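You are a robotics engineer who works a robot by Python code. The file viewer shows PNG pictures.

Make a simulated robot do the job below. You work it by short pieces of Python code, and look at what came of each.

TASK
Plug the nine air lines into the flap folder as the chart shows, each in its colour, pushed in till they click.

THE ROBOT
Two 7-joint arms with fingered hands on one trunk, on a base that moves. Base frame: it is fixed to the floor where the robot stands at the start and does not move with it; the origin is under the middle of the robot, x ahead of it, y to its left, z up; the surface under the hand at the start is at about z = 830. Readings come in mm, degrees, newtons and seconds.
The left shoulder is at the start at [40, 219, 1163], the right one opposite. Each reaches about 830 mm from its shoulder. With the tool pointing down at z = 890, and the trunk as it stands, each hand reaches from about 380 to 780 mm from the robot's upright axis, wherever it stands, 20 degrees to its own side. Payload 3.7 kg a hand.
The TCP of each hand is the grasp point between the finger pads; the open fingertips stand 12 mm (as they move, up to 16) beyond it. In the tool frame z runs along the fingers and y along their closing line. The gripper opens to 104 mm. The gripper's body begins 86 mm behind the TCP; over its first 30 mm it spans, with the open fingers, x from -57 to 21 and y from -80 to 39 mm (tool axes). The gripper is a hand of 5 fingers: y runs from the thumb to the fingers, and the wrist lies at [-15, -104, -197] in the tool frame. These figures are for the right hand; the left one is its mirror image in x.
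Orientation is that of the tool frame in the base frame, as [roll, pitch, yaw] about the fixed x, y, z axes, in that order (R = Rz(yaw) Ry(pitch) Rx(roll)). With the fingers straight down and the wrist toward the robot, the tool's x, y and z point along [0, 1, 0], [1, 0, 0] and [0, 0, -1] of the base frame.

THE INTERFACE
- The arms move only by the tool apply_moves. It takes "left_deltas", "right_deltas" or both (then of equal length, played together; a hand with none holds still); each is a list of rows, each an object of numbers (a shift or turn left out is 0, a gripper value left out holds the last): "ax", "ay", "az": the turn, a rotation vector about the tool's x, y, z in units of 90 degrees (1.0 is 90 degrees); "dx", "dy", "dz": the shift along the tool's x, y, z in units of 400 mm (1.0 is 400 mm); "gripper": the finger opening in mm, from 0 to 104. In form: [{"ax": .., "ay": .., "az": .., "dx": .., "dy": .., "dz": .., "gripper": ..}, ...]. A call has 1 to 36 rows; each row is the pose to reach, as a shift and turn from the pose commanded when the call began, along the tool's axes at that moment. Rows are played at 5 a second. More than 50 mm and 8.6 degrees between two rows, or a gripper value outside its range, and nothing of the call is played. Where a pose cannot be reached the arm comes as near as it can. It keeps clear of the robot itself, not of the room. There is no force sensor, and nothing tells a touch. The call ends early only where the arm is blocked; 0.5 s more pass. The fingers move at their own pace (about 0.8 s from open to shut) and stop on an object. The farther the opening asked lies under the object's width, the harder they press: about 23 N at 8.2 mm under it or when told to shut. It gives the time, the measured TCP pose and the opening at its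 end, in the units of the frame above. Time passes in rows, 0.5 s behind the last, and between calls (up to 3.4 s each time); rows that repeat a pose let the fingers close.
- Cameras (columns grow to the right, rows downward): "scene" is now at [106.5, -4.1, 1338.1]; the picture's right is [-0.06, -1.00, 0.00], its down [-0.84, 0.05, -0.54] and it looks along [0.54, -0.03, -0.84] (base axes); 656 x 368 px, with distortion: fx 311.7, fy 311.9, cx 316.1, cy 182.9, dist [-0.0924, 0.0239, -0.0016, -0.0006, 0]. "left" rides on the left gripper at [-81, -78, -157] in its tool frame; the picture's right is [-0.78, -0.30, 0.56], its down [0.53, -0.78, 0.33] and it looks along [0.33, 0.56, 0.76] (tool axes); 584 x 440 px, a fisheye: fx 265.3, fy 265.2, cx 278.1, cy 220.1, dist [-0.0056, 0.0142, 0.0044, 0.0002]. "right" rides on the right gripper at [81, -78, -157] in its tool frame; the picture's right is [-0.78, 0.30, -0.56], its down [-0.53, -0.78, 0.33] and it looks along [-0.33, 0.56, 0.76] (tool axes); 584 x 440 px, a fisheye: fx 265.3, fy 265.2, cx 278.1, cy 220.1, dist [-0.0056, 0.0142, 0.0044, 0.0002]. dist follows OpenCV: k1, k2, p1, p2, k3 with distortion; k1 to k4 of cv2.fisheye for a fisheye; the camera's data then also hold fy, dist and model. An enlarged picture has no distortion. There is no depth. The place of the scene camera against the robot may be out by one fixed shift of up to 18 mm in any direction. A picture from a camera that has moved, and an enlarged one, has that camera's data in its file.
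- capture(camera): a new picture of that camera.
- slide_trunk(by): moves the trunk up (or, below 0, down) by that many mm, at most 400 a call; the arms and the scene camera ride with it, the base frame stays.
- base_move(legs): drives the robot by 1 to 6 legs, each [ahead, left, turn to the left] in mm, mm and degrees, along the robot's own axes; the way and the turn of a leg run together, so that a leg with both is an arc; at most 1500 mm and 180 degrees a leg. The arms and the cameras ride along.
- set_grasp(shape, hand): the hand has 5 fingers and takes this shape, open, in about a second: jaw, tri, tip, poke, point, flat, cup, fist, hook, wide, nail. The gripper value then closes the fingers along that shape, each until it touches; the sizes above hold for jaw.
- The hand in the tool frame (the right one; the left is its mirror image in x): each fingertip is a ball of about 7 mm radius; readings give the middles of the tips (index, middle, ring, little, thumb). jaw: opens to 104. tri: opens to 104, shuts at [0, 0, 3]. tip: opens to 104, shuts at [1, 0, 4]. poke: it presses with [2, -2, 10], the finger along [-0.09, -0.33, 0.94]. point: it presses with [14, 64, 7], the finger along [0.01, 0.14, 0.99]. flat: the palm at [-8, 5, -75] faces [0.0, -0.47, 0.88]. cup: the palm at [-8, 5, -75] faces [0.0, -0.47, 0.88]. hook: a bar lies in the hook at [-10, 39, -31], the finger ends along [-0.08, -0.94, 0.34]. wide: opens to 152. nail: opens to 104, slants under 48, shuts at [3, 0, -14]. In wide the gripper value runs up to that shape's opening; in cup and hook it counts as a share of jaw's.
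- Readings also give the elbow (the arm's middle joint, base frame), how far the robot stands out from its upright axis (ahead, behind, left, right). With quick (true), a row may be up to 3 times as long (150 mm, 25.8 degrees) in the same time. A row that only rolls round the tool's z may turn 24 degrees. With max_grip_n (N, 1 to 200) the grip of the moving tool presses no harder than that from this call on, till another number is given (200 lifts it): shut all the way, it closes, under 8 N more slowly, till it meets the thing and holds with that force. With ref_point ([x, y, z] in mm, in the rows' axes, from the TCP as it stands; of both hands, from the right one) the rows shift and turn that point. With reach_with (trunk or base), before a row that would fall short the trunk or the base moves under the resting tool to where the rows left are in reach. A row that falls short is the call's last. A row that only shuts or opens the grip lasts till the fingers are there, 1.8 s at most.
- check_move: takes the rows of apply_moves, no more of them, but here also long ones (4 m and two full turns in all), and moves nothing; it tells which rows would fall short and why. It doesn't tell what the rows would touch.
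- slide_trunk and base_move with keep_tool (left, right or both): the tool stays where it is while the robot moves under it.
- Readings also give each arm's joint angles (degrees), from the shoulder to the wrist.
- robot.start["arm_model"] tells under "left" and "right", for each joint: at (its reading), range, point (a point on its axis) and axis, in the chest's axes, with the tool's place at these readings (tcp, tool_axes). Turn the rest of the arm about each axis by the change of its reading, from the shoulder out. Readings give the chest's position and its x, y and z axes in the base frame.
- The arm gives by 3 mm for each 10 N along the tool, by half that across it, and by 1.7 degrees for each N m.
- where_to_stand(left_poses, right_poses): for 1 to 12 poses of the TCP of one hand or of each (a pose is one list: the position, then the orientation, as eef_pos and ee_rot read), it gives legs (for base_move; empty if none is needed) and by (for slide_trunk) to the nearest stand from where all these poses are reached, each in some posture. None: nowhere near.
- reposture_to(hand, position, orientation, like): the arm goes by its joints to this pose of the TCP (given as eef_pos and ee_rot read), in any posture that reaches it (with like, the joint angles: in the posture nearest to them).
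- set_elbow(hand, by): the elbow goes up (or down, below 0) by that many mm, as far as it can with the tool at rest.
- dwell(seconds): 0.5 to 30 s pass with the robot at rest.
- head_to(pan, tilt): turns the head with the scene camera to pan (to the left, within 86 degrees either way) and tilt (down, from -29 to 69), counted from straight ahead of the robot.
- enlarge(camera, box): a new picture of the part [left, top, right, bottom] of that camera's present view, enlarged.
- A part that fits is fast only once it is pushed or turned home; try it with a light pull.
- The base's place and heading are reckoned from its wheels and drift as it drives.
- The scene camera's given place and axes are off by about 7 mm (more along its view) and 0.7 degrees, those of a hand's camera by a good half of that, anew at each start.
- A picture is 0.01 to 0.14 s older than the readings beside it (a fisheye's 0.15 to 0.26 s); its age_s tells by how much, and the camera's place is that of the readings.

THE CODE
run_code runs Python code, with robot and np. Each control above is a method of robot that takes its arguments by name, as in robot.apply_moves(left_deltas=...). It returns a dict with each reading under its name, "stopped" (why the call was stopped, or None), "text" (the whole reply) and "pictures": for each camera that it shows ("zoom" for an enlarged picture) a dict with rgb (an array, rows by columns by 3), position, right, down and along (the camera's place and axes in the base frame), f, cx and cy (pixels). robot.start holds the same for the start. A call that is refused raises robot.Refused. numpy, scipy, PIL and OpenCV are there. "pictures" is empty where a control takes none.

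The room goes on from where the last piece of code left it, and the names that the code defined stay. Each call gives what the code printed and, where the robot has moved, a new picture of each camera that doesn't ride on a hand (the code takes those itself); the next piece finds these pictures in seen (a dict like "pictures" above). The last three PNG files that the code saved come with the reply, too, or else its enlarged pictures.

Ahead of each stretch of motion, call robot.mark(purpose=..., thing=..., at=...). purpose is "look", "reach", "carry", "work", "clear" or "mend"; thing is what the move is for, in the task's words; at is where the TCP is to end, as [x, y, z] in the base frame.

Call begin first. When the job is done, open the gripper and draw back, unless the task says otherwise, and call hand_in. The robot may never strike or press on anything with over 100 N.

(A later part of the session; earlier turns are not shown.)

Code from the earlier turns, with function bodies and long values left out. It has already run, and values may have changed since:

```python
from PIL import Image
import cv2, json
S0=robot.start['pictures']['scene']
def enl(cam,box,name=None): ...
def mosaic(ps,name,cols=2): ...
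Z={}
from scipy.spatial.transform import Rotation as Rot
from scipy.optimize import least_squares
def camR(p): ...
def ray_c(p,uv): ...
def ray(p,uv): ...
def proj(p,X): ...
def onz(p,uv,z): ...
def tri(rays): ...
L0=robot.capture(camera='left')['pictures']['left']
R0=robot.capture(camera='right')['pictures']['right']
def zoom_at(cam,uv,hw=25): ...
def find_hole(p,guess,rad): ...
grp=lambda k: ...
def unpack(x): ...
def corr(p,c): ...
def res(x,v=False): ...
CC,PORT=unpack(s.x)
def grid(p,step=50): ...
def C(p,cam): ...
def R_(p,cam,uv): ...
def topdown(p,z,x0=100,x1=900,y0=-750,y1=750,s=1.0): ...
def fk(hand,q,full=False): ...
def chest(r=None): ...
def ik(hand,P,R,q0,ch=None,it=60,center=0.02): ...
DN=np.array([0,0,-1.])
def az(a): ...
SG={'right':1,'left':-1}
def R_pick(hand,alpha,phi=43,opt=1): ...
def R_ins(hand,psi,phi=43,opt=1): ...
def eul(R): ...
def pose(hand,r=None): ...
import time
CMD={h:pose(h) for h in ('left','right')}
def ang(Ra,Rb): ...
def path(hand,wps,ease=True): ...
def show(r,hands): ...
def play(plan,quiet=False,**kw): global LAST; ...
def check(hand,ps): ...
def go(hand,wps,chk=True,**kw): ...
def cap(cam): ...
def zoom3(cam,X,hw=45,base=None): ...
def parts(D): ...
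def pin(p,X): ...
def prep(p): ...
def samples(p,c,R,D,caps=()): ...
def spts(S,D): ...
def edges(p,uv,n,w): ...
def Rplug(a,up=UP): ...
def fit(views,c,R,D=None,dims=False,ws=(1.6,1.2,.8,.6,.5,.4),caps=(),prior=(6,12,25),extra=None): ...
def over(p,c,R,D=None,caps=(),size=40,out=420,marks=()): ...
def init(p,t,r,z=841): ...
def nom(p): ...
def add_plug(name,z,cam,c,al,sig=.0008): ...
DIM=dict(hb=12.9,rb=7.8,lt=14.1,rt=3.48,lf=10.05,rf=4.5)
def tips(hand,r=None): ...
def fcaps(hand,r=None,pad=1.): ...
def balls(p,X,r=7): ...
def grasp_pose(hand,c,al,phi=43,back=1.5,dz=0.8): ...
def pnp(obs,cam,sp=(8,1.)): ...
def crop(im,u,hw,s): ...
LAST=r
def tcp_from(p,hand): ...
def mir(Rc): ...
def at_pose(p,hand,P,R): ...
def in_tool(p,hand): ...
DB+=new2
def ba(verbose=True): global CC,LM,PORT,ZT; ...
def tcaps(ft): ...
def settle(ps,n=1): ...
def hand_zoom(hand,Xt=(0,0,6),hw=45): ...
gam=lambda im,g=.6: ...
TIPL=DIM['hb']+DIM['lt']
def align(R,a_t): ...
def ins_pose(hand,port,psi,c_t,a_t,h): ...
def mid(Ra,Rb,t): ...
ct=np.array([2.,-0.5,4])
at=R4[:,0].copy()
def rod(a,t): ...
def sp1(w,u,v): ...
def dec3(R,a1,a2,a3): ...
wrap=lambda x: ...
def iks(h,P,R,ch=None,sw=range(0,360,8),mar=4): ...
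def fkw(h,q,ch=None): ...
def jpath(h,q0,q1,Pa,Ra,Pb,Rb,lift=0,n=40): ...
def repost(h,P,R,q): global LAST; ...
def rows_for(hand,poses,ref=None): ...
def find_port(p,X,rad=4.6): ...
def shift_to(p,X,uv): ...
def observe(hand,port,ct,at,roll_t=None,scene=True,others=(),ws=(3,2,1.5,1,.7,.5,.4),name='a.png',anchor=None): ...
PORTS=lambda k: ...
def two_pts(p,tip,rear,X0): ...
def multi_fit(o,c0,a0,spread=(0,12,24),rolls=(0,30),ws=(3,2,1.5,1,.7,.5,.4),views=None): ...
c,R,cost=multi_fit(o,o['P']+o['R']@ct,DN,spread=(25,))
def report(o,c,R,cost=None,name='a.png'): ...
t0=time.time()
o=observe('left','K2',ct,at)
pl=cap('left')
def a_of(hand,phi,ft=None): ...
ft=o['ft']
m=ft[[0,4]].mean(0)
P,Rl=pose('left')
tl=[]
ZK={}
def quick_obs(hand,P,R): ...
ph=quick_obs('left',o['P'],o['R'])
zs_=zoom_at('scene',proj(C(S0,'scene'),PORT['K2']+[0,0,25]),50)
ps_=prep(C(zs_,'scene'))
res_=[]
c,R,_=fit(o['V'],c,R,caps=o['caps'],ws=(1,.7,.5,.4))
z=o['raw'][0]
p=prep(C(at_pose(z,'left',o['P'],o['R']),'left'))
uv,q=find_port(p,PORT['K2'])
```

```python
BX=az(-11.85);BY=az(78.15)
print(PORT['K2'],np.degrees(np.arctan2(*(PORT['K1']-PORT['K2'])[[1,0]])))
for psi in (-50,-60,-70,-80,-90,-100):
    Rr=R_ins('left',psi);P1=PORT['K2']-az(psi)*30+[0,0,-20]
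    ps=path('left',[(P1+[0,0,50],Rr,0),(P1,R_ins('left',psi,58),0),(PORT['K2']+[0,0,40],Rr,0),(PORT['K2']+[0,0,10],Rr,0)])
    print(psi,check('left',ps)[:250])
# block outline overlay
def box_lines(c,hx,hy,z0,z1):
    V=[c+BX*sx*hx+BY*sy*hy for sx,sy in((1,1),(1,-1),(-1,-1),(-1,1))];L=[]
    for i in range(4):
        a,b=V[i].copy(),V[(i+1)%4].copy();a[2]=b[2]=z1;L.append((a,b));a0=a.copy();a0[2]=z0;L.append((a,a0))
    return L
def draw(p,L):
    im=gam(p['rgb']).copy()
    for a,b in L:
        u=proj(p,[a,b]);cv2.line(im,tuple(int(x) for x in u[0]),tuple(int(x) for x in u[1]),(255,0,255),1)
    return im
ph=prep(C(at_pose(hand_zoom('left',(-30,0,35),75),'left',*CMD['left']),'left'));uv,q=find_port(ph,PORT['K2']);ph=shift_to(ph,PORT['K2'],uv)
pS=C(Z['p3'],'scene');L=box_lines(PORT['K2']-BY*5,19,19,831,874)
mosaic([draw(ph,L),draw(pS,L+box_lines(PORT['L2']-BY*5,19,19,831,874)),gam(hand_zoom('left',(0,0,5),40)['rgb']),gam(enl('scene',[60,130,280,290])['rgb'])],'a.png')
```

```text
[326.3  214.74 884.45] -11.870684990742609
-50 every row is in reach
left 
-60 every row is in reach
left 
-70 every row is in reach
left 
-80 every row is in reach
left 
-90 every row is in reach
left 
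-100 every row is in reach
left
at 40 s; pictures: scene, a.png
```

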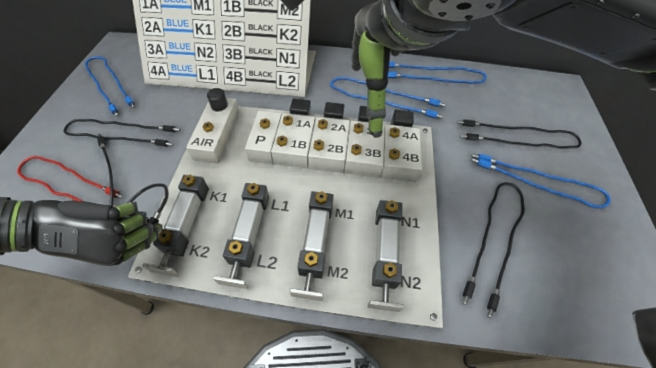

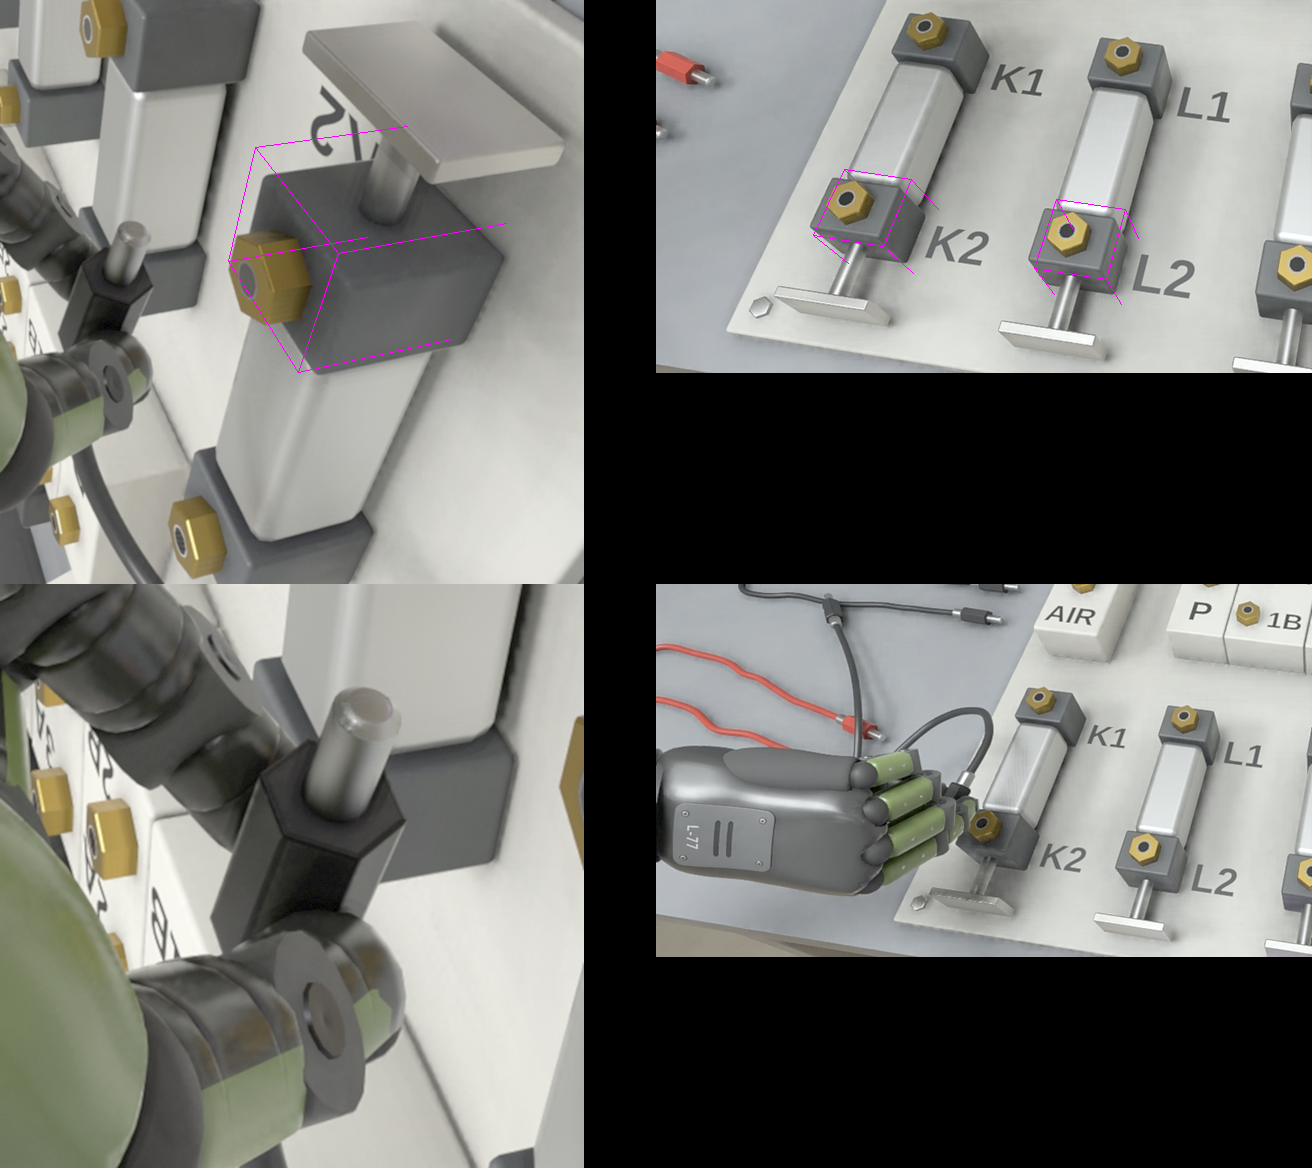

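```python
for n,a,b in [('FL',(343,273),(156,222)),('BL',(314,375),(177,179)),('FR',(265,177),(222,229))]:
    X,e=tri([(ph['position'],ray(ph,a)),(pS['position'],ray(pS,b))]);d=X-PORT['K2'];print(n,round(d@BX,1),round(d@BY,1),X[2].round(1),np.array(e))
def pinch_pose(hand,X,R): return np.array(X)-R@np.array([0,-1.5,3.4]),R
psi=-97;E0=PORT['K2']+BY*20;E0[2]=872.5
def edge_wp(d,h,phi,v): return (*pinch_pose('left',E0+BY*d+[0,0,-h],R_ins('left',psi,phi)),0,v)
wps=[edge_wp(15,-32,46,40),edge_wp(15,0,52,11),edge_wp(13,8,60,5),edge_wp(10.5,12,66,4)]
ps=settle(path('left',wps),2);t=check('left',ps);print(len(ps),t)
if 'every row' in t:
    robot.mark(purpose='mend',thing='black air line plug, turned in the pinch',at=list(ps[-1][0]))
    r=play({'left':ps});ft=np.array(LAST['left_fingertips']);print(ft[[0,4]])
    mosaic([gam(hand_zoom('left',(-5,0,10),55)['rgb']),gam(zoom3('scene',E0,50)['rgb']),gam(cap('left')['rgb']),gam(enl('scene',[20,110,300,300])['rgb'])],'a.png')
```

```text
FL -13.7 17.0 874.0 [1.88 1.88]
BL 13.6 18.6 873.6 [0.66 0.66]
FR -12.0 -18.5 873.6 [1.69 1.69]
17 every row is in reach
left 
left t 43.0 pos [331.9 247.8 863.7] err [0.66 1.66 0.09] rot err 0.28 gap 6.5 q [  96.   55. -122.  100.  -52.   86.   18.] elbow [238.4, 468.7, 1180.0] chest z 1168.3
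[[-0.8  7.   5. ]
 [-2.  -9.1  2.6]]
at 43 s; pictures: scene, a.png
```

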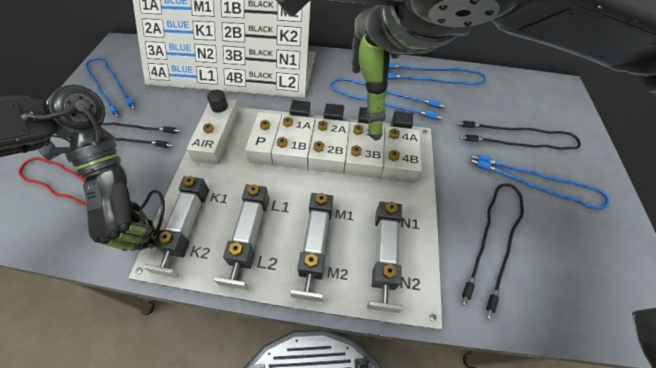

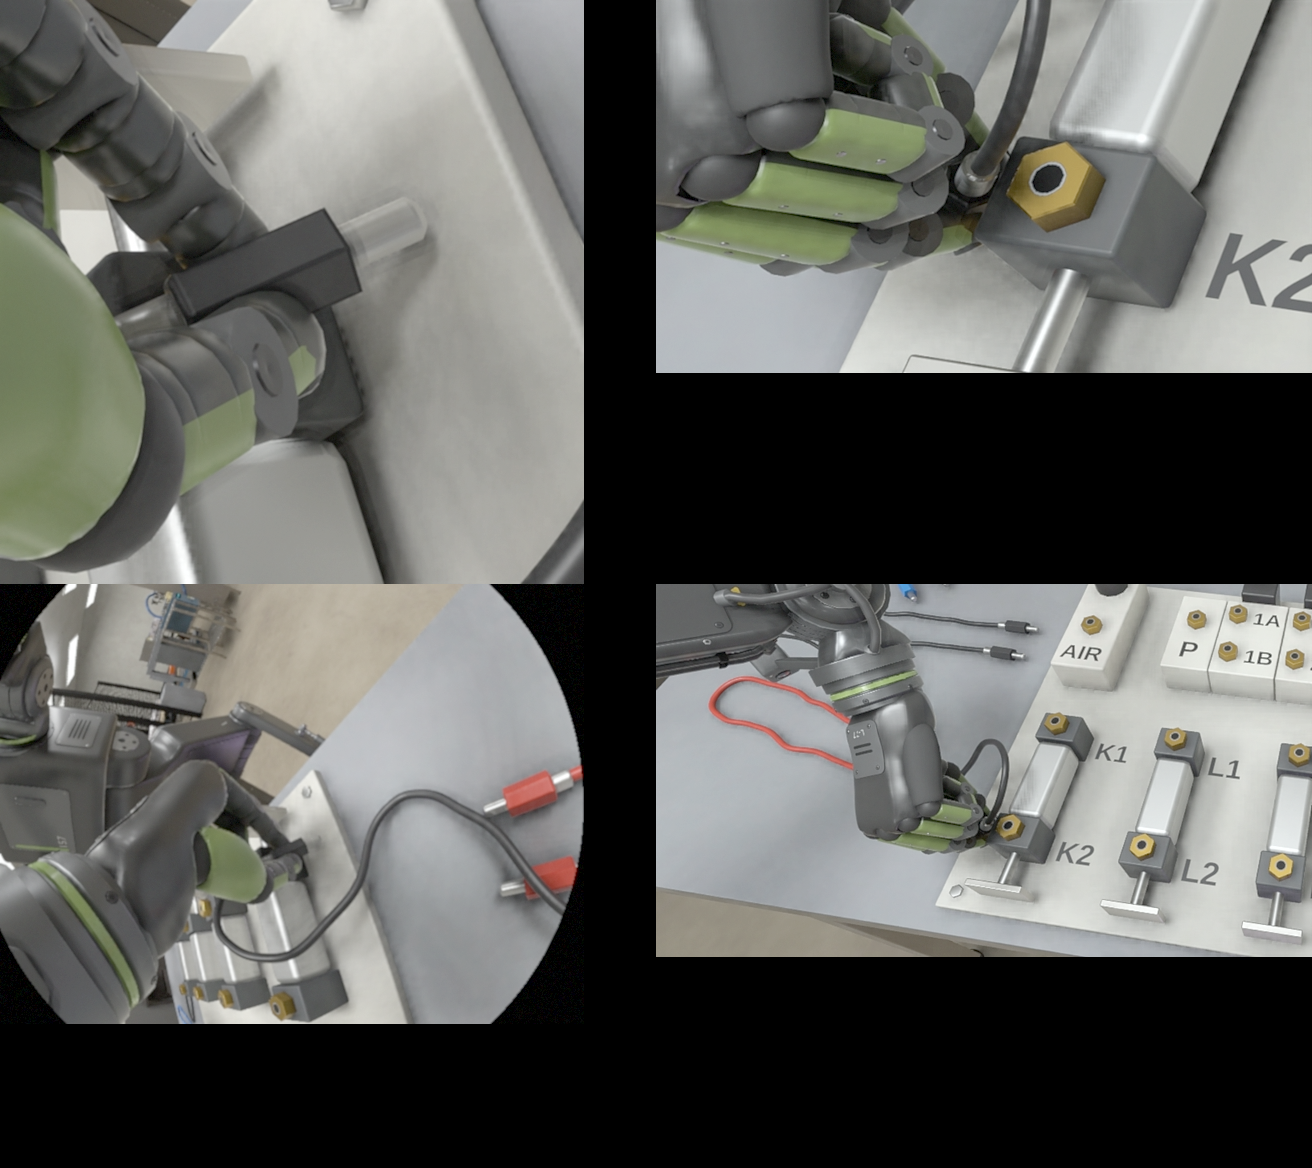

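```python
P,R=CMD['left'];zt=hand_zoom('left',(0,0,5),45);pt=prep(in_tool(zt,'left'));res_=[]
for phi in range(20,60,8):
  for n_ in (-6,-3,0):
    a=a_of('left',phi);nn=np.array([a[2],0,-a[0]]);c0=np.array([0,-1.5,3.4])+a*2+nn*n_
    c,Rr,_=fit([pt],c0,Rplug(a,-nn),caps=tcaps(ft)[1:],ws=(2.5,1.5,1),prior=(4,6,25));res_.append((sum(x for x,_ in fit.cost),phi,n_,c,Rr))
print([x[:3] for x in res_]);_,_,_,c,Rr=max(res_,key=lambda x:x[0])
c,Rr,_=fit([pt],c,Rr,caps=tcaps(ft)[1:],ws=(1,.7,.5,.4),prior=(10,10,25));print(c,Rr[:,0],fit.cost,'world',P+R@c,R@Rr[:,0],'tip',P+R@(c+TIPL*Rr[:,0]))
zs_=prep(C(zoom3('scene',E0,50),'scene'));zr_=prep(C(zoom3('right',E0,45),'right'))
mosaic([over(pt,c,Rr,out=584),gam(balls(pt,ft[[0,4]],6.7)),over(zs_,P+R@c,R@Rr,out=584,marks=[PORT['K2']]),over(zr_,P+R@c,R@Rr,out=584,marks=[PORT['K2']])],'a.png')
```

```text
[(87, 20, -6), (136, 20, -3), (133, 20, 0), (172, 28, -6), (174, 28, -3), (82, 28, 0), (173, 36, -6), (166, 36, -3), (80, 36, 0), (33, 44, -6), (51, 44, -3), (36, 44, 0), (47, 52, -6), (43, 52, -3), (29, 52, 0)]
[-2.43 -0.37  6.04] [-0.84  0.13  0.53] [(174, 238)] world [331.58 245.86 857.1 ] [-0.06  0.56 -0.82] tip [329.88 261.07 834.86]
at 43 s; pictures: a.png
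```

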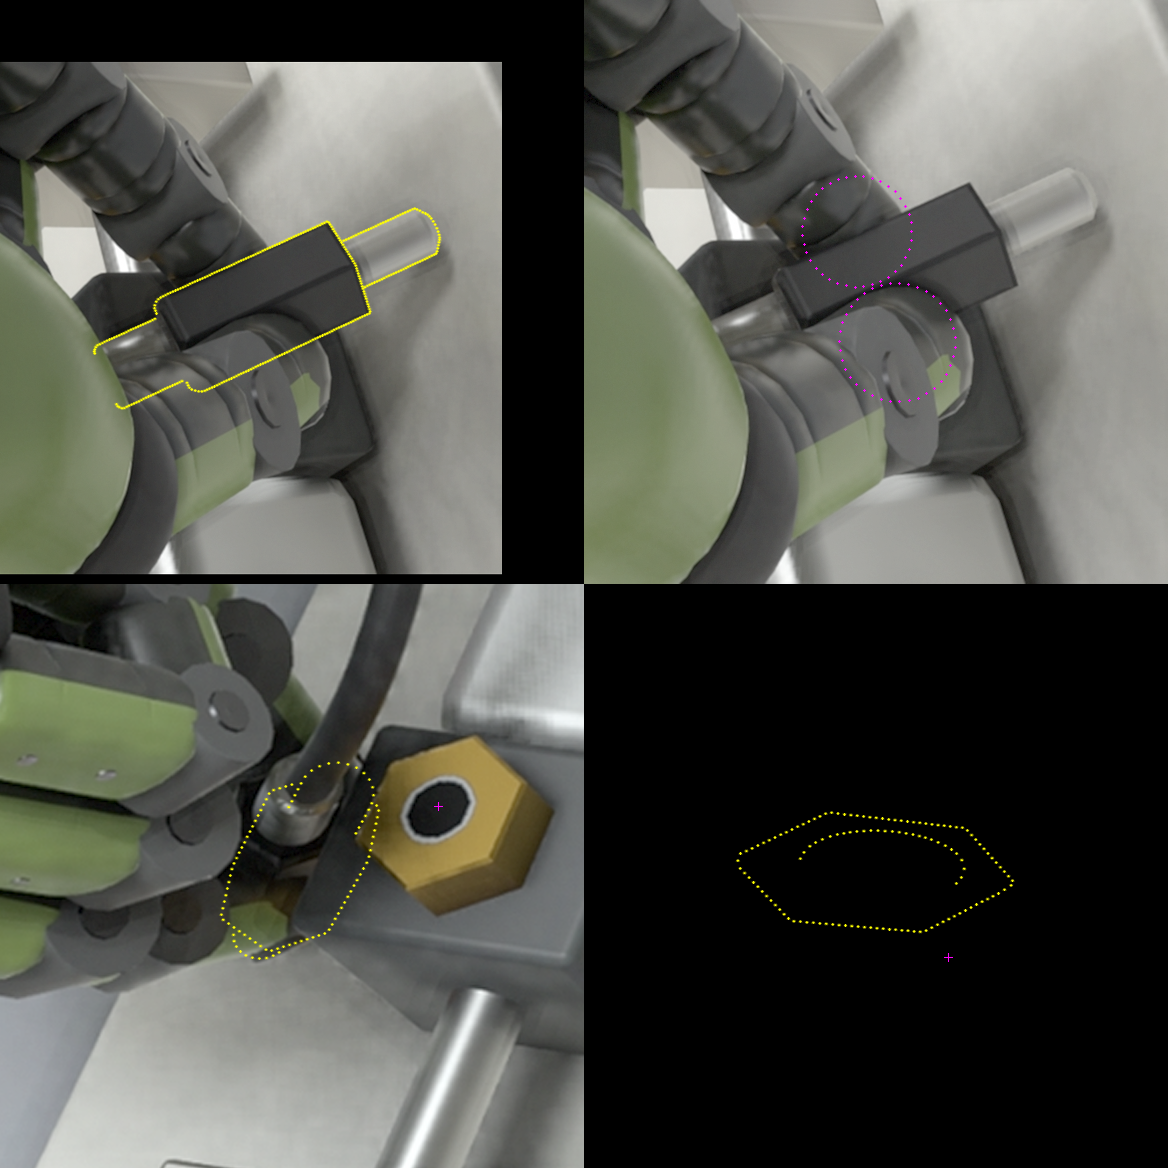

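```python
def locate(hand,ports,P=None,R=None,sp=(2.0,.25),show_=False):
    """hand pose from the ports in its camera"""
    if P is None: P,R=CMD[hand]
    b=C(at_pose(L0 if hand=='left' else R0,hand,P,R),hand);ob=[]
    for k in ports:
        z=zoom_at(hand,proj(b,PORTS(k)),42);p=prep(C(at_pose(z,hand,P,R),hand));uv,q=find_port(p,PORTS(k))
        if show_: print(k,(uv-pin(p,PORTS(k)[None])[0]).round(1),round(q,2))
        if q>.5: ob.append((k,ray_c(z,uv)[0],z))
    def f(x):
        R2=Rot.from_rotvec(np.radians(x[3:])).as_matrix()@R;q=C(at_pose(b,hand,P+x[:3],R2),hand);Rc=camR(q);r=[]
        for k,d,_ in ob:
            e=(PORTS(k)-q['position'])@Rc;r.append((e/np.linalg.norm(e)-d)/.0008)
        return np.r_[np.concatenate(r),x[:3]/sp[0],x[3:]/sp[1]]
    s=least_squares(f,np.zeros(6),loss='soft_l1',f_scale=2.);locate.ob=ob
    print('hand pose from',[k for k,_,_ in ob],s.x,'max res %.1f'%np.abs(s.fun[:-6]).max())
    return P+s.x[:3],Rot.from_rotvec(np.radians(s.x[3:])).as_matrix()@R
Pt,Rt=locate('left',['K1','L1','M1','N1'],show_=True)
ph=prep(C(at_pose(zt,'left',Pt,Rt),'left'));uv,q=find_port(zs_,PORT['K2']);ps_=shift_to(zs_,PORT['K2'],uv)
o=dict(V=[ph,ps_],P=Pt,R=Rt,X=PORT['K2'],caps=[(Pt+Rt@a,Pt+Rt@b,r_) for a,b,r_ in tcaps(ft)[1:]])
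c0=Pt+Rt@c;d=c0-ph['position'];d/=np.linalg.norm(d);res_=[]
for s_ in (-12,-9,-6,-3):
    c2,R2,_=fit(o['V'],c0+d*s_,Rt@Rr,caps=o['caps'],ws=(2,1.5,1,.7,.5,.4));res_.append((sum(x for x,_ in fit.cost),s_,c2,R2,fit.cost))
print([(x[0],x[1],x[4]) for x in res_]);_,_,c2,R2,cost=max(res_,key=lambda x:x[0]);report(o,c2,R2,cost)
```

```text
K1 [ 4.4 -3.9] 1.0
L1 [ 4.2 -2.2] 0.88
M1 [ 3.5 -1.5] 0.62
N1 [ 2.7 -1.2] 0.37
hand pose from ['K1', 'L1', 'M1'] [ 0.11  0.13  0.62 -0.07 -0.   -0.01] max res 0.1
[(129, -12, [(121, 254), (8, 83)]), (153, -9, [(143, 245), (10, 88)]), (173, -6, [(161, 243), (12, 90)]), (176, -3, [(163, 237), (13, 87)])]
tip-port [  4.2   46.86 -48.07] axis [-0.08  0.54 -0.84] tilt 32.8 | in tool c [-3.04 -1.21  4.28] a [-0.82  0.15  0.55] [(163, 237), (13, 87)]
at 43 s; pictures: a.png
```

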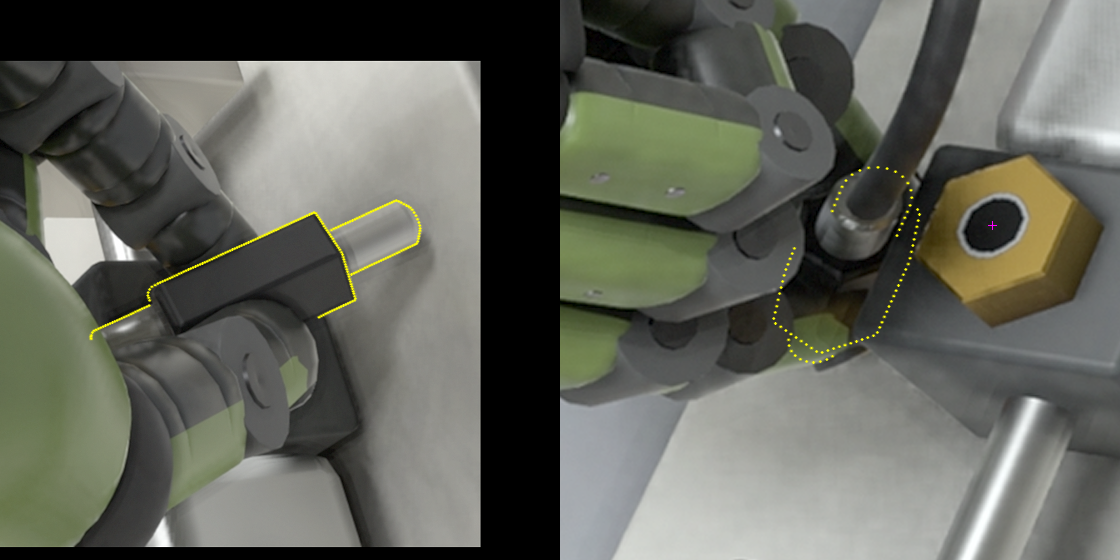

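```python
def tile2px(p,c,R,uv,size=40,out=560):
    ppm=p['f']/((c-p['position'])@p['R'][:,2]);u0=pin(p,(c+R[:,0]*5)[None])[0];s=out/(2*size*ppm);return (np.array(uv)-out/2)/s+u0
uf=tile2px(ps_,c2,R2,(300,216));REAR=DIM['hb']+DIM['lf']
ex=lambda c,R:(pin(ps_,(c-R[:,0]*REAR)[None])[0]-uf)/.7
c3,R3=c2-d*5,R2
c3,R3,_=fit([ph],c3,R3,caps=o['caps'],ws=(2,1.5,1,.7,.5,.4),extra=ex);report(o,c3,R3,fit.cost)
print(ex(c3,R3)*.7,ft[[0,4]])
```

```text
tip-port [  4.52  46.9  -48.25] axis [-0.01  0.51 -0.86] tilt 31.0 | in tool c [-3.29  0.47  3.88] a [-0.82  0.07  0.57] [(64, 242)]
[ 0.47 -0.5 ] [[-0.8  7.   5. ]
 [-2.  -9.1  2.6]]
at 43 s; pictures: a.png
```

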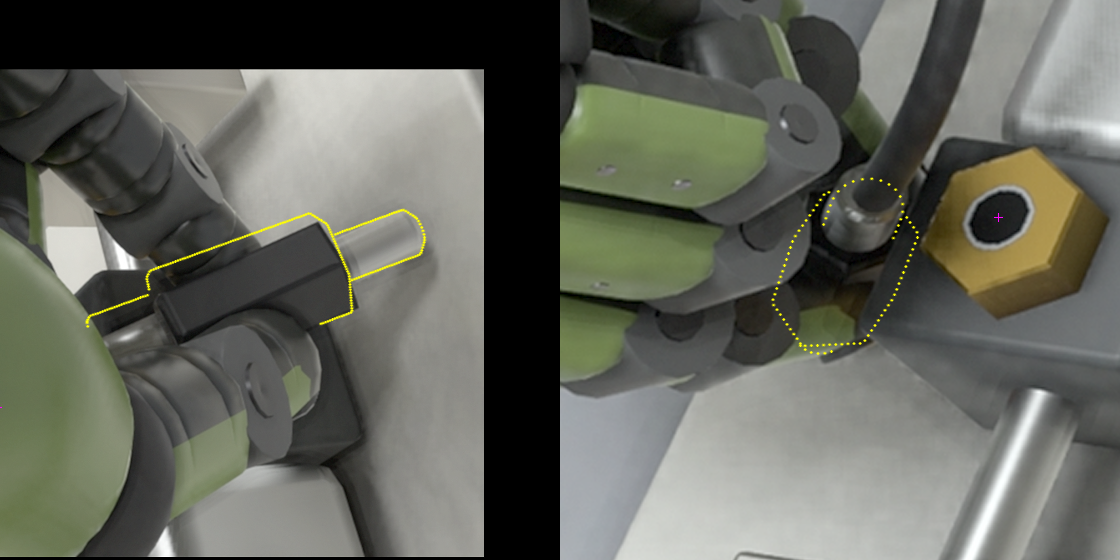

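```python
oc=ph['position'];un=lambda v:v/np.linalg.norm(v)
dr=un(c2-R2[:,0]*REAR-oc);dt=un(c2+R2[:,0]*TIPL-oc)
Xr,e=tri([(oc,dr),(ps_['position'],ray(ps_,uf))]);print(Xr,e,c2-R2[:,0]*REAR)
b=dt@(Xr-oc);disc=b*b-((Xr-oc)@(Xr-oc)-(TIPL+REAR)**2)
for sgn in (1,-1):
    Xt=oc+dt*(b+sgn*np.sqrt(max(disc,0)));a=un(Xt-Xr);c3=Xr+a*REAR;print(sgn,Rt.T@(c3-Pt),Rt.T@a,Xt)
R3=rod(un(np.cross(R2[:,0],a)),np.arccos(R2[:,0]@a))@R2
c3,R3,_=fit([ph],c3,R3,caps=o['caps'],ws=(.8,.6,.5,.4),extra=lambda c,R:ex(c,R)/3);report(o,c3,R3,fit.cost)
Image.fromarray(gam(grid(zs_),.5)).resize((1312,746),Image.LANCZOS).save('b.png')
```

```text
[332.98 235.58 878.09] [np.float64(1.7127949409920598), np.float64(1.7127949409918988)] [334.54 234.84 878.37]
1 [-3.09  0.07  5.18] [-0.8   0.13  0.59] [329.47 260.39 834.88]
-1 [-7.52 -6.36 -8.91] [-0.99 -0.15 -0.02] [345.97 279.85 858.95]
tip-port [ 20.96  67.3  -23.  ] axis [ 0.29  0.91 -0.31] tilt 71.9 | in tool c [ -8.87  -6.71 -10.09] a [-0.98 -0.17 -0.1 ] [(47, 268)]
at 43 s; pictures: a.png, b.png
```

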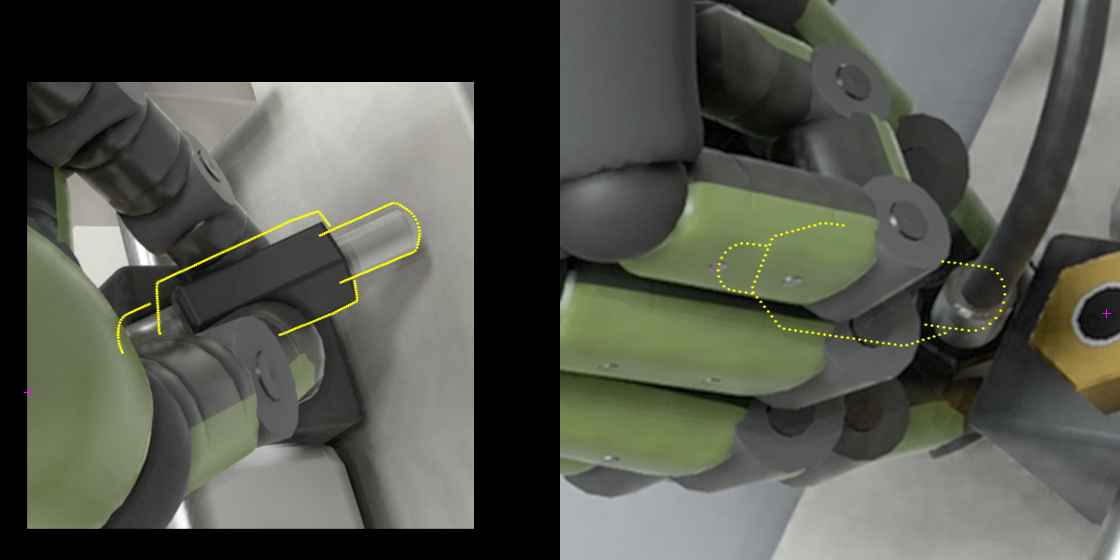

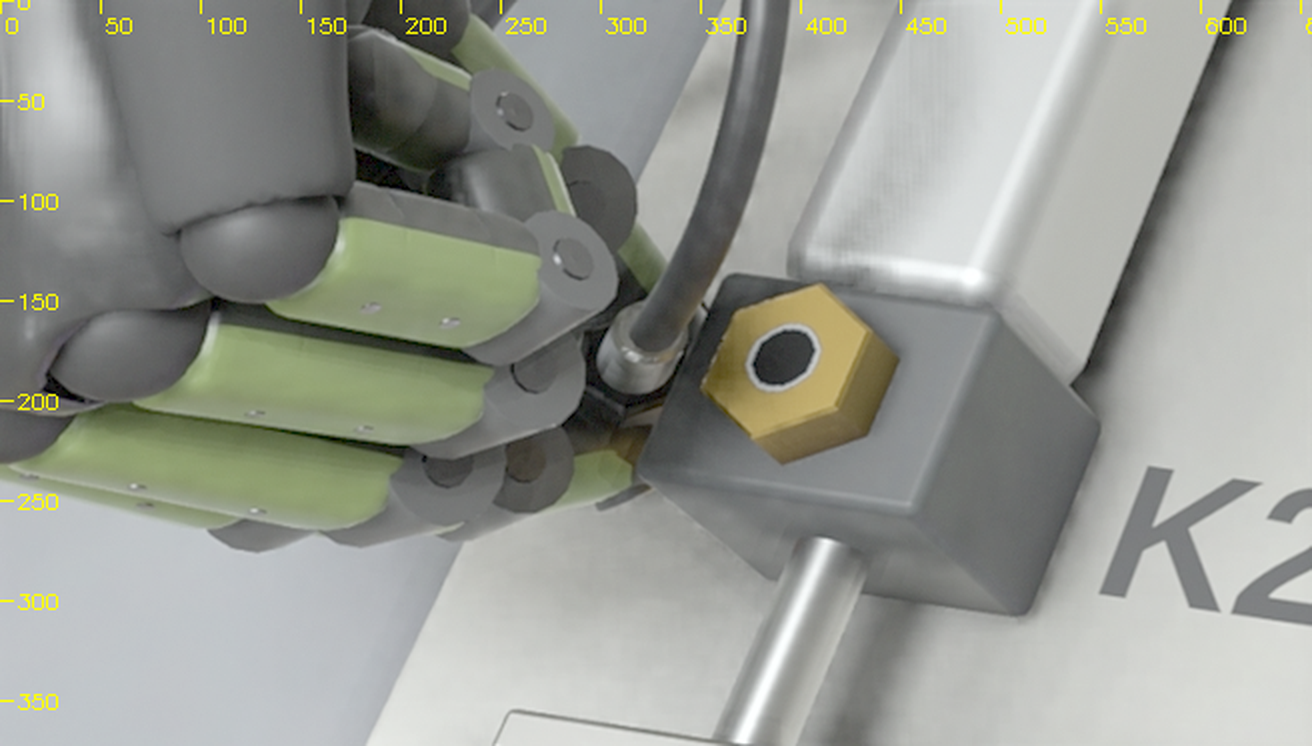

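```python
PS_=parts(DIM);HB_,RB_,LT_,RT_,LF_,RF_=[DIM[k] for k in('hb','rb','lt','rt','lf','rf')]
def prep(p):
    q=dict(p);q['R']=camR(p);q['position']=np.array(p['position'],float)
    q['sm']=cv2.GaussianBlur((255*(p['rgb'].astype(np.float32)/255)**.7),(0,0),0.9);return q
SV=np.arange(.6,40,1.3)
def samp(p,c,R,caps=(),step=4.,zmin=None):
    Xs=[];Ns=[];Ks=[];Ws=[]
    for k,V in enumerate(PS_):
        uv=pin(p,V@R.T+c);H=cv2.convexHull(uv.astype(np.float32),returnPoints=False).ravel();J=np.roll(H,-1)
        e=uv[J]-uv[H];L=np.linalg.norm(e,axis=1)+1e-9;cs=np.r_[0,np.cumsum(L)];s=np.arange(step/2,cs[-1],step);i=np.searchsorted(cs,s)-1;t=((s-cs[i])/L[i])[:,None]
        X=V[H[i]]*(1-t)+V[J[i]]*t;n=np.c_[e[i,1],-e[i,0]]/L[i,None]
        m=X[:,0]>HB_+.7 if k==0 else (X[:,0]<-HB_-.7 if k==2 else np.ones(len(X),bool))
        Xs.append(X[m]);Ns.append(n[m]);Ks.append(np.full(m.sum(),k))
    X=np.vstack(Xs);N=np.vstack(Ns);K=np.concatenate(Ks);o=R.T@(p['position']-c);d=o-X;d/=np.linalg.norm(d,axis=1,keepdims=True)
    S=X[:,None]+SV[None,:,None]*d[:,None];rr=np.hypot(S[...,1],S[...,2]);x=S[...,0]
    occ=((K!=1)&((abs(x)<HB_)&(rr<RB_-.3)).any(1))|((K!=0)&((x>HB_)&(x<HB_+LT_)&(rr<RT_+.4)).any(1))|((K!=2)&((x<-HB_)&(x>-HB_-LF_)&(rr<RF_+.4)).any(1))|(((x<-HB_-LF_)&(rr<3.3)).any(1))
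    Xw=X@R.T+c;dw=d@R.T
    for a,b,r in caps:
        u=b-a;uu=u@u;w=Xw-a;du=dw@u;den=np.maximum(uu-du*du,1e-6);t=np.clip((w@u-du*(w*dw).sum(1))/den,0,1);Q=a+t[:,None]*u
        s=np.maximum(((Q-Xw)*dw).sum(1),0);occ|=np.linalg.norm(Xw+s[:,None]*dw-Q,axis=1)<r
    if zmin is not None: occ|=Xw[:,2]<zmin+.6
    return X[~occ],N[~occ],K[~occ]
def edg(p,uv,n,w):
    ds=np.arange(-np.ceil(w)-1,np.ceil(w)+1.01,.5 if w<6 else 1.);h=3 if w<6 else 2;Q=(uv[:,None]+ds[None,:,None]*n[:,None]).astype(np.float32)
    v=cv2.remap(p['sm'],Q[...,0],Q[...,1],cv2.INTER_LINEAR,borderMode=cv2.BORDER_REPLICATE)
    g=np.linalg.norm(v[:,h:]-v[:,:-h],axis=2)/(ds[h]-ds[0]);dd=(ds[h:]+ds[:-h])/2
    pk=np.zeros(g.shape,bool);pk[:,1:-1]=(g[:,1:-1]>=g[:,:-2])&(g[:,1:-1]>=g[:,2:])
    k=(np.sqrt(g)*pk*np.exp(-(dd/w)**2)).argmax(1);gm=(g*pk)[np.arange(len(g)),k];H,W=p['rgb'].shape[:2]
    return dd[k],np.clip((gm-2)/8,0,1)*((uv[:,0]>2)&(uv[:,1]>2)&(uv[:,0]<W-3)&(uv[:,1]<H-3))
def ffit(V,c,R,caps=(),ws=(2.5,1.8,1.2,.8,.6,.45,.4),pri=None,zmin=None):
    """pri(c,R) -> residual vector"""
    for w in ws:
        A=[];B=[];W=[];SC=[];cost=[]
        for p in V:
            X,N,K=samp(p,c,R,caps,zmin=zmin)
            if len(X)==0: cost.append((0,0));continue
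            Y=X@R.T;cc=(Y+c-p['position'])@p['R'];uv=cc[:,:2]/cc[:,2:]*p['f']+[p['cx'],p['cy']];ppm=p['f']/cc[:,2].mean();wp=max(2,w*ppm)
            d,wt=edg(p,uv,N,wp);g=(np.c_[N,-(N*cc[:,:2]).sum(1)/cc[:,2]]*(p['f']/cc[:,2:]))@p['R'].T
            A.append(np.c_[g,np.cross(Y,g)*np.pi/180]);B.append(d);W.append(wt);SC.append(np.full(len(d),max(1.,wp*.35)));cost.append((float((wt*np.exp(-(d/1.5)**2)).sum()),len(d)))
        A=np.vstack(A);B=np.concatenate(B);W=np.concatenate(W);SC=np.concatenate(SC);x=np.zeros(6)
        H0=np.diag([1/4.]*3+[1/60.]*3);g0=np.zeros(6);pc=0
        if pri:
            r0=pri(c,R);Jp=np.array([(pri(c+e[:3]*.1,rod(e[3:],np.radians(.1))@R if e[3:].any() else R)-r0)/.1 for e in np.eye(6)]).T;H0=H0+Jp.T@Jp;g0=-Jp.T@r0;pc=r0@r0
        for it in range(4):
            ww=.35*W/(1+((A@x-B)/SC)**2)/SC**2;x=np.linalg.solve(A.T@(A*ww[:,None])+H0,A.T@(ww*B)+g0)
        c=c+x[:3];R=cv2.Rodrigues(np.radians(x[3:]))[0]@R
    return c,R,sum(a for a,b in cost)-pc,[(round(a),b) for a,b in cost]
def over(p,c,R,D=None,caps=(),size=40,out=420,marks=(),zmin=None):
    ppm=p['f']/((c-p['position'])@p['R'][:,2]);u0=pin(p,(c+R[:,0]*8)[None])[0];s=out/(2*size*ppm)
    A=np.array([[s,0,out/2-s*u0[0]],[0,s,out/2-s*u0[1]]]);im=gam(cv2.warpAffine(p['rgb'],A,(out,out),flags=cv2.INTER_CUBIC),.65)
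    X,_,_=samp(p,c,R,caps,step=7/s,zmin=zmin)
    for u in pin(p,X@R.T+c)@A[:,:2].T+A[:,2]: cv2.circle(im,(int(u[0]*8),int(u[1]*8)),6,(255,255,0),-1,cv2.LINE_AA,3)
    for X in marks:
        u=(pin(p,np.array([X],float))@A[:,:2].T+A[:,2])[0];cv2.drawMarker(im,(int(round(u[0])),int(round(u[1]))),(255,0,255),0,9,1)
    return im
def search(V,P,R,ct,at,hand,caps,dphi=(-24,-16,-8,0,8,16),dn=(0,),sp=(2.,5.),zmin=None,roll_t=None,dy=(0,)):
    """plug in the pinch: pivot about y unknown, the rest near the last known place"""
    y=np.array([0,1.,0]);out=[]
    def pri(c,Rr):
        return np.r_[(R.T@(c-P)-ct)/sp[0],(np.degrees(np.arcsin((R.T@Rr[:,0])[1])-np.arcsin(at[1])))/sp[1]]
    for dp in dphi:
        a=rod(y,np.radians(-SG[hand]*dp))@at
        for n_ in dn:
            nn=np.cross(a,y)*SG[hand]
            for y_ in dy:
                R0_=Rplug(R@a,R@nn);out.append(ffit(V,P+R@(ct+nn*n_+y*y_),R0_,caps,ws=(2.5,1.6,1,.6),pri=pri,zmin=zmin))
    out.sort(key=lambda x:-x[2]);fin=[]
    for c,Rr,_,_ in out[:2]:
        for ro in (0,20,40): fin.append(ffit(V,c,Rr@rod(np.array([1.,0,0]),np.radians(ro)),caps,ws=(1,.7,.5,.4,.4),pri=pri,zmin=zmin))
    return max(fin,key=lambda x:x[2])
t0=time.time();V=[prep(v) for v in o['V']];c,Rr,s_,cost=search(V[:1],Pt,Rt,np.array([-4,-2,2.]),un(np.array([-.82,.1,.56])),'left',o['caps'],sp=(4,8));print(time.time()-t0,s_)
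o['V']=V;report(o,c,Rr,cost)
t0=time.time();find_port(V[1],PORT['K2']);print(time.time()-t0)
```

```text
0.3482651710510254 134.61732785486868
tip-port [  3.76  46.52 -48.9 ] axis [-0.06  0.56 -0.82] tilt 34.5 | in tool c [-2.47 -0.4   5.94] a [-0.84  0.13  0.53] [(136, 185)]
0.023165464401245117
at 43 s; pictures: a.png
```

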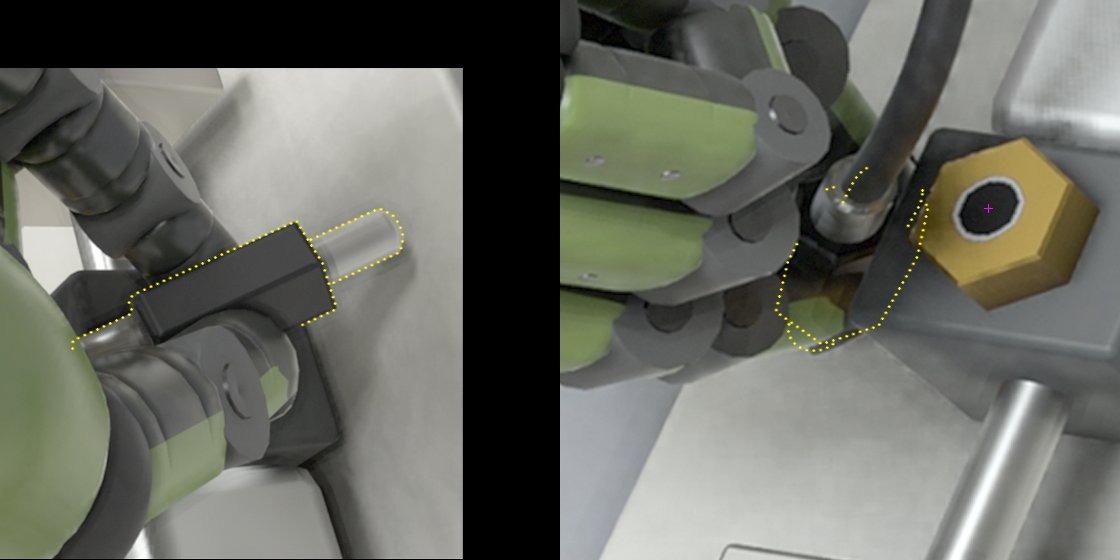

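```python
LOG=[];HOLD={}
OFF={'left':np.zeros(3),'right':np.zeros(3)}   # true pose minus commanded pose
def scene_now():
    b=dict(S0);b.update(SCN);return b
SCN=nom(cap('scene'))
def look(hand,port,dphi=(-24,-16,-8,0,8,16),scene=True,zmin=None,sp=(2.,5.),quiet=False,hw=48,dn=(0,)):
    P,R=CMD[hand];P=P+OFF[hand];ft=np.array(LAST[hand+'_fingertips']);X=PORTS(port);ct,at=HOLD[hand];c0=P+R@ct
    zt=hand_zoom(hand,R.T@(X*.45+c0*.55-P),hw)
    if scene: zs=zoom_at('scene',proj(C(scene_now(),'scene'),X*.4+c0*.6),50)
    ph=prep(C(at_pose(zt,hand,P,R),hand));uv,q=find_port(ph,X) if zmin is None else (None,0)
    sh=np.zeros(3)
    if q>.45: ph2=shift_to(ph,X,uv);sh=ph2['position']-ph['position'];ph=ph2
    P=P+sh;V=[ph];q2=0
    if scene:
        p=prep(C(zs,'scene'));uv,q2=find_port(p,X)
        V.append(shift_to(p,X,uv) if q2>.6 else p)
    caps=[(P+R@a,P+R@b,r_) for a,b,r_ in tcaps(ft)]
    c,Rr,s_,cost=search(V[:1],P,R,ct,at,hand,caps,dphi=dphi,sp=sp,zmin=zmin,dn=dn);c1,R1=c,Rr
    if scene:
        pri=lambda c_,R_:np.r_[(R.T@(c_-P)-ct)/(sp[0]*2),np.degrees(np.arcsin((R.T@R_[:,0])[1])-np.arcsin(at[1]))/sp[1]]
        d=un(c-ph['position']);c,Rr,s_,cost=max([ffit(V,c+d*k,Rr,caps,ws=(1.6,1,.7,.5,.4),pri=pri,zmin=zmin) for k in (-6,-3,0,3)],key=lambda x:x[2])
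    o=dict(V=V,P=P,R=R,X=X,caps=caps,c=c,Rr=Rr,cost=cost,sh=sh,q=(q,q2),ft=ft,t=LAST['time'],c1=c1,R1=R1,zmin=zmin,hand=hand,port=port,raw=zt);LOG.append(o)
    o['tip']=c+Rr[:,0]*TIPL-X;o['ct']=R.T@(c-P);o['at']=R.T@Rr[:,0];o['phi']=np.degrees(np.arctan2(o['at'][2],SG[hand]*o['at'][0]))
    return o
def say(o):
    print('t',o['t'],'tip-port',o['tip'],'(1 view',(o['c1']+o['R1'][:,0]*TIPL-o['X']).round(1),') tilt %.1f'%np.degrees(np.arccos(-o['Rr'][2,0])),'phi %.1f'%o['phi'],'ct',o['ct'],'ay %.2f'%o['at'][1],o['cost'],'port q',np.round(o['q'],2),'shift',o['sh'],'tips',o['ft'][[0,4]].ravel())
def tiles(o,out=440): return [over(v,o['c'],o['Rr'],caps=o['caps'],marks=[o['X']],out=out,zmin=o['zmin'],size=36) for v in o['V']]
def to_tip(o,h,upright=True):
    """commanded pose that puts the measured tip h above the port"""
    R=align(o['R'],o['at']) if upright else o['R'];tt=o['ct']+TIPL*o['at']
    return o['X']+[0,0,h]-R@tt-OFF[o['hand']]-o['sh'],R
HOLD['left']=(np.array([-3.5,-1.2,3.5]),un(np.array([-.83,.1,.55])))
P,R=CMD['left'];Ph,Rh=ins_pose('left','K2',-92,*HOLD['left'],9)
wps=[(P+[0,2,22],mid(R,Rh,.3),0,20),(np.r_[(P*.5+Ph*.5)[:2],Ph[2]+4],mid(R,Rh,.8),0,25),(Ph+[0,0,6],Rh,0,14),(Ph,Rh,0,3)]
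ps=settle(path('left',wps));t=check('left',ps);print(len(ps),t)
if 'every row' in t:
    robot.mark(purpose='carry',thing='black air line, first plug to K2',at=list(Ph-[0,0,10]))
    r=play({'left':ps});o1=look('left','K2',sp=(3,6));say(o1)
    good=o1['cost'][0][0]>.4*o1['cost'][0][1] and np.linalg.norm(o1['tip'][:2])<15
    if good:
        Pa,Ra=to_tip(o1,5);Pb,_=to_tip(o1,-2)
        r=play({'left':settle(path('left',[(Pa,Ra,0,6),(Pb,Ra,0,3.5)]))});HOLD['left']=(o1['ct'],o1['at']);OFF['left']=OFF['left']+o1['sh']
    o2=look('left','K2',dphi=(-8,0,8),zmin=PORT['K2'][2] if good else None);say(o2)
    mosaic(tiles(o1,560)+tiles(o2,560),'a.png')
```

```text
8 every row is in reach
left 
left t 44.9 pos [323.9 216.1 924.5] err [-0.75  0.34 -0.65] rot err 0.18 gap 6.7 q [  91.   67. -112.  101.  -34.   86.   -5.] elbow [180.3, 506.1, 1161.0] chest z 1168.3
t 44.9 tip-port [-0.35 -2.17 10.59] (1 view [-0.9 -3.3 10.2] ) tilt 2.4 phi 35.4 ct [-2.57 -1.25  4.37] ay 0.07 [(102, 170), (39, 68)] port q [0.93 0.8 ] shift [-1.03 -0.04  1.27] tips [-0.5  7.8  4.4 -1.8 -9.7  2.9]
left t 46.8 pos [324.9 216.9 914.7] err [-0.9  -0.01  2.  ] rot err 0.31 gap 7.8 q [  90.   66. -113.   99.  -35.   86.   -5.] elbow [185.5, 501.9, 1158.0] chest z 1169.1
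t 46.8 tip-port [ 0.65 -4.12 -1.46] (1 view [ 0.5 -4.5 -1.5] ) tilt 5.2 phi 39.7 ct [-1.   -0.69  5.78] ay 0.02 [(112, 127), (20, 67)] port q [0.   0.19] shift [0. 0. 0.] tips [ -1.    8.4   3.1   0.  -10.2   1.4]
at 47 s; pictures: scene, a.png
```

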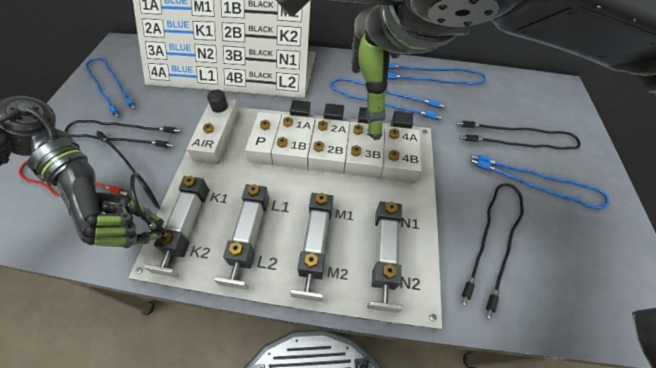

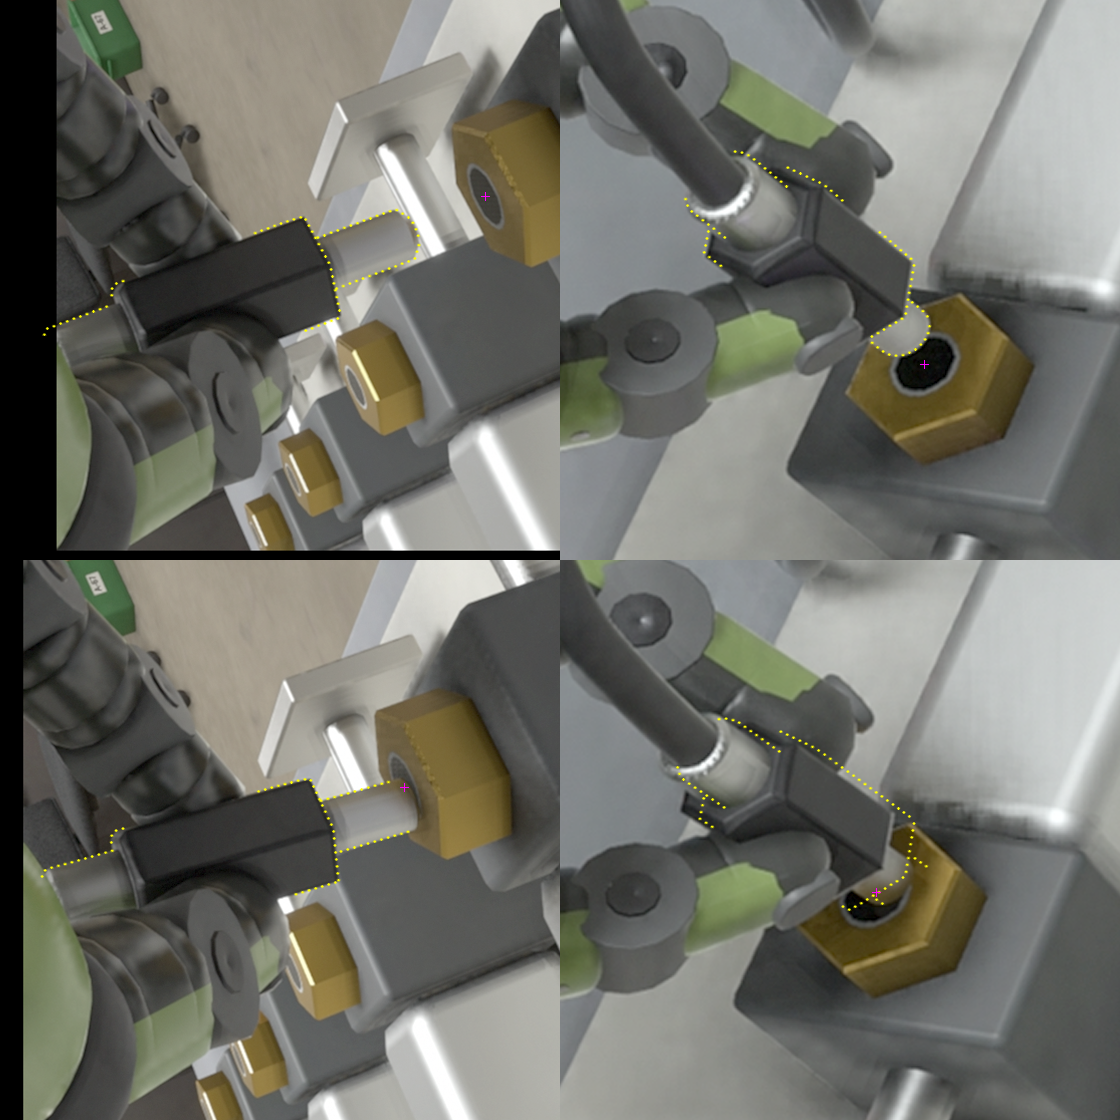

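```python
PH=dict(r=11.8,h=10.6,a=-11.85)
def brass(p):
    if 'br' not in p:
        im=cv2.GaussianBlur(p['rgb'].astype(np.float32),(0,0),.8);R_,G_,B_=im[...,0],im[...,1],im[...,2]
        p['br']=(np.clip(((R_-B_)/(R_+12)-0.14)/0.16,0,1)*np.clip((R_-G_+4)/5,0,1)*np.clip((G_-B_-.08*R_)/(.08*R_+2),0,1)).astype(np.float32)
    return p['br']
def port_pts(p,X,PH=PH,yaw=0):
    t=np.radians(PH['a']+yaw+np.arange(6)*60.);c=np.c_[np.cos(t),np.sin(t),0*t]
    V=X+np.vstack([c*(PH['r']-.6),c*PH['r']-[0,0,.6],c*PH['r']-[0,0,PH['h']]]);uv=pin(p,V);H=cv2.convexHull(uv.astype(np.float32),returnPoints=False).ravel();J=np.roll(H,-1)
    e=uv[J]-uv[H];L=np.linalg.norm(e,axis=1)+1e-9;cs=np.r_[0,np.cumsum(L)];s=np.linspace(0,cs[-1],90,endpoint=False)+.01;i=np.searchsorted(cs,s)-1
    Q=uv[H[i]]+e[i]*((s-cs[i])/L[i])[:,None];n=np.c_[e[i,1],-e[i,0]]/L[i,None]
    t=np.linspace(0,2*np.pi,40,endpoint=False);Qr=pin(p,X+4.65*np.c_[np.cos(t),np.sin(t),0*t]);tg=np.roll(Qr,-1,0)-np.roll(Qr,1,0);nr=np.c_[tg[:,1],-tg[:,0]];nr/=np.linalg.norm(nr,axis=1,keepdims=True)
    nr*=-np.sign(((Qr-Qr.mean(0))*nr).sum(1))[:,None]
    return np.vstack([Q,Qr]),np.vstack([n,nr])
def find_port(p,X,PH=PH,span=8,yaw=0):
    br=brass(p);g=pin(p,np.array([X],float))[0];ppm=p['f']/((X-p['position'])@p['R'][:,2]);Q,n=port_pts(p,X,PH,yaw);best=np.zeros(2)
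    for sp_,st,d in((span*ppm,max(1,ppm*.5),ppm*.7),(ppm*.8,.5,1.3)):
        ds=np.arange(-sp_,sp_+.01,st);G=best+np.stack(np.meshgrid(ds,ds),-1).reshape(-1,2)
        def f(k):
            M=(G[:,None]+k[None]).astype(np.float32);return cv2.remap(br,M[...,0],M[...,1],cv2.INTER_LINEAR).mean(1)
        sc=f(Q-n*d)-f(Q+n*d);best=G[sc.argmax()];q=sc.max()
    w=np.clip(sc-q*.95,0,None);return g+(G*w[:,None]).sum(0)/max(w.sum(),1e-9),float(q)
for v in o1['V']:
    best=max([(find_port(v,PORT['K2'],dict(r=r_,h=h_,a=-11.85),span=2)[1],r_,h_) for r_ in np.arange(11,13.1,.25) for h_ in np.arange(9,12.6,.5)]);print(best)
PH.update(r=best[1],h=best[2])
for v in o1['V']+o2['V']: uv,q=find_port(v,PORT['K2']);print(uv-pin(v,PORT['K2'][None])[0],q)
```

```text
(0.6278038024902344, np.float64(11.0), np.float64(10.0))
(0.7580304145812988, np.float64(11.25), np.float64(9.5))
[4.52 0.65] 0.4972991347312927
[0.59 0.07] 0.7580304145812988
[ 5.2  -0.47] 0.38214579224586487
[-0.36  1.08] 0.5917671918869019
at 47 s; pictures: none, as the robot has not moved
```

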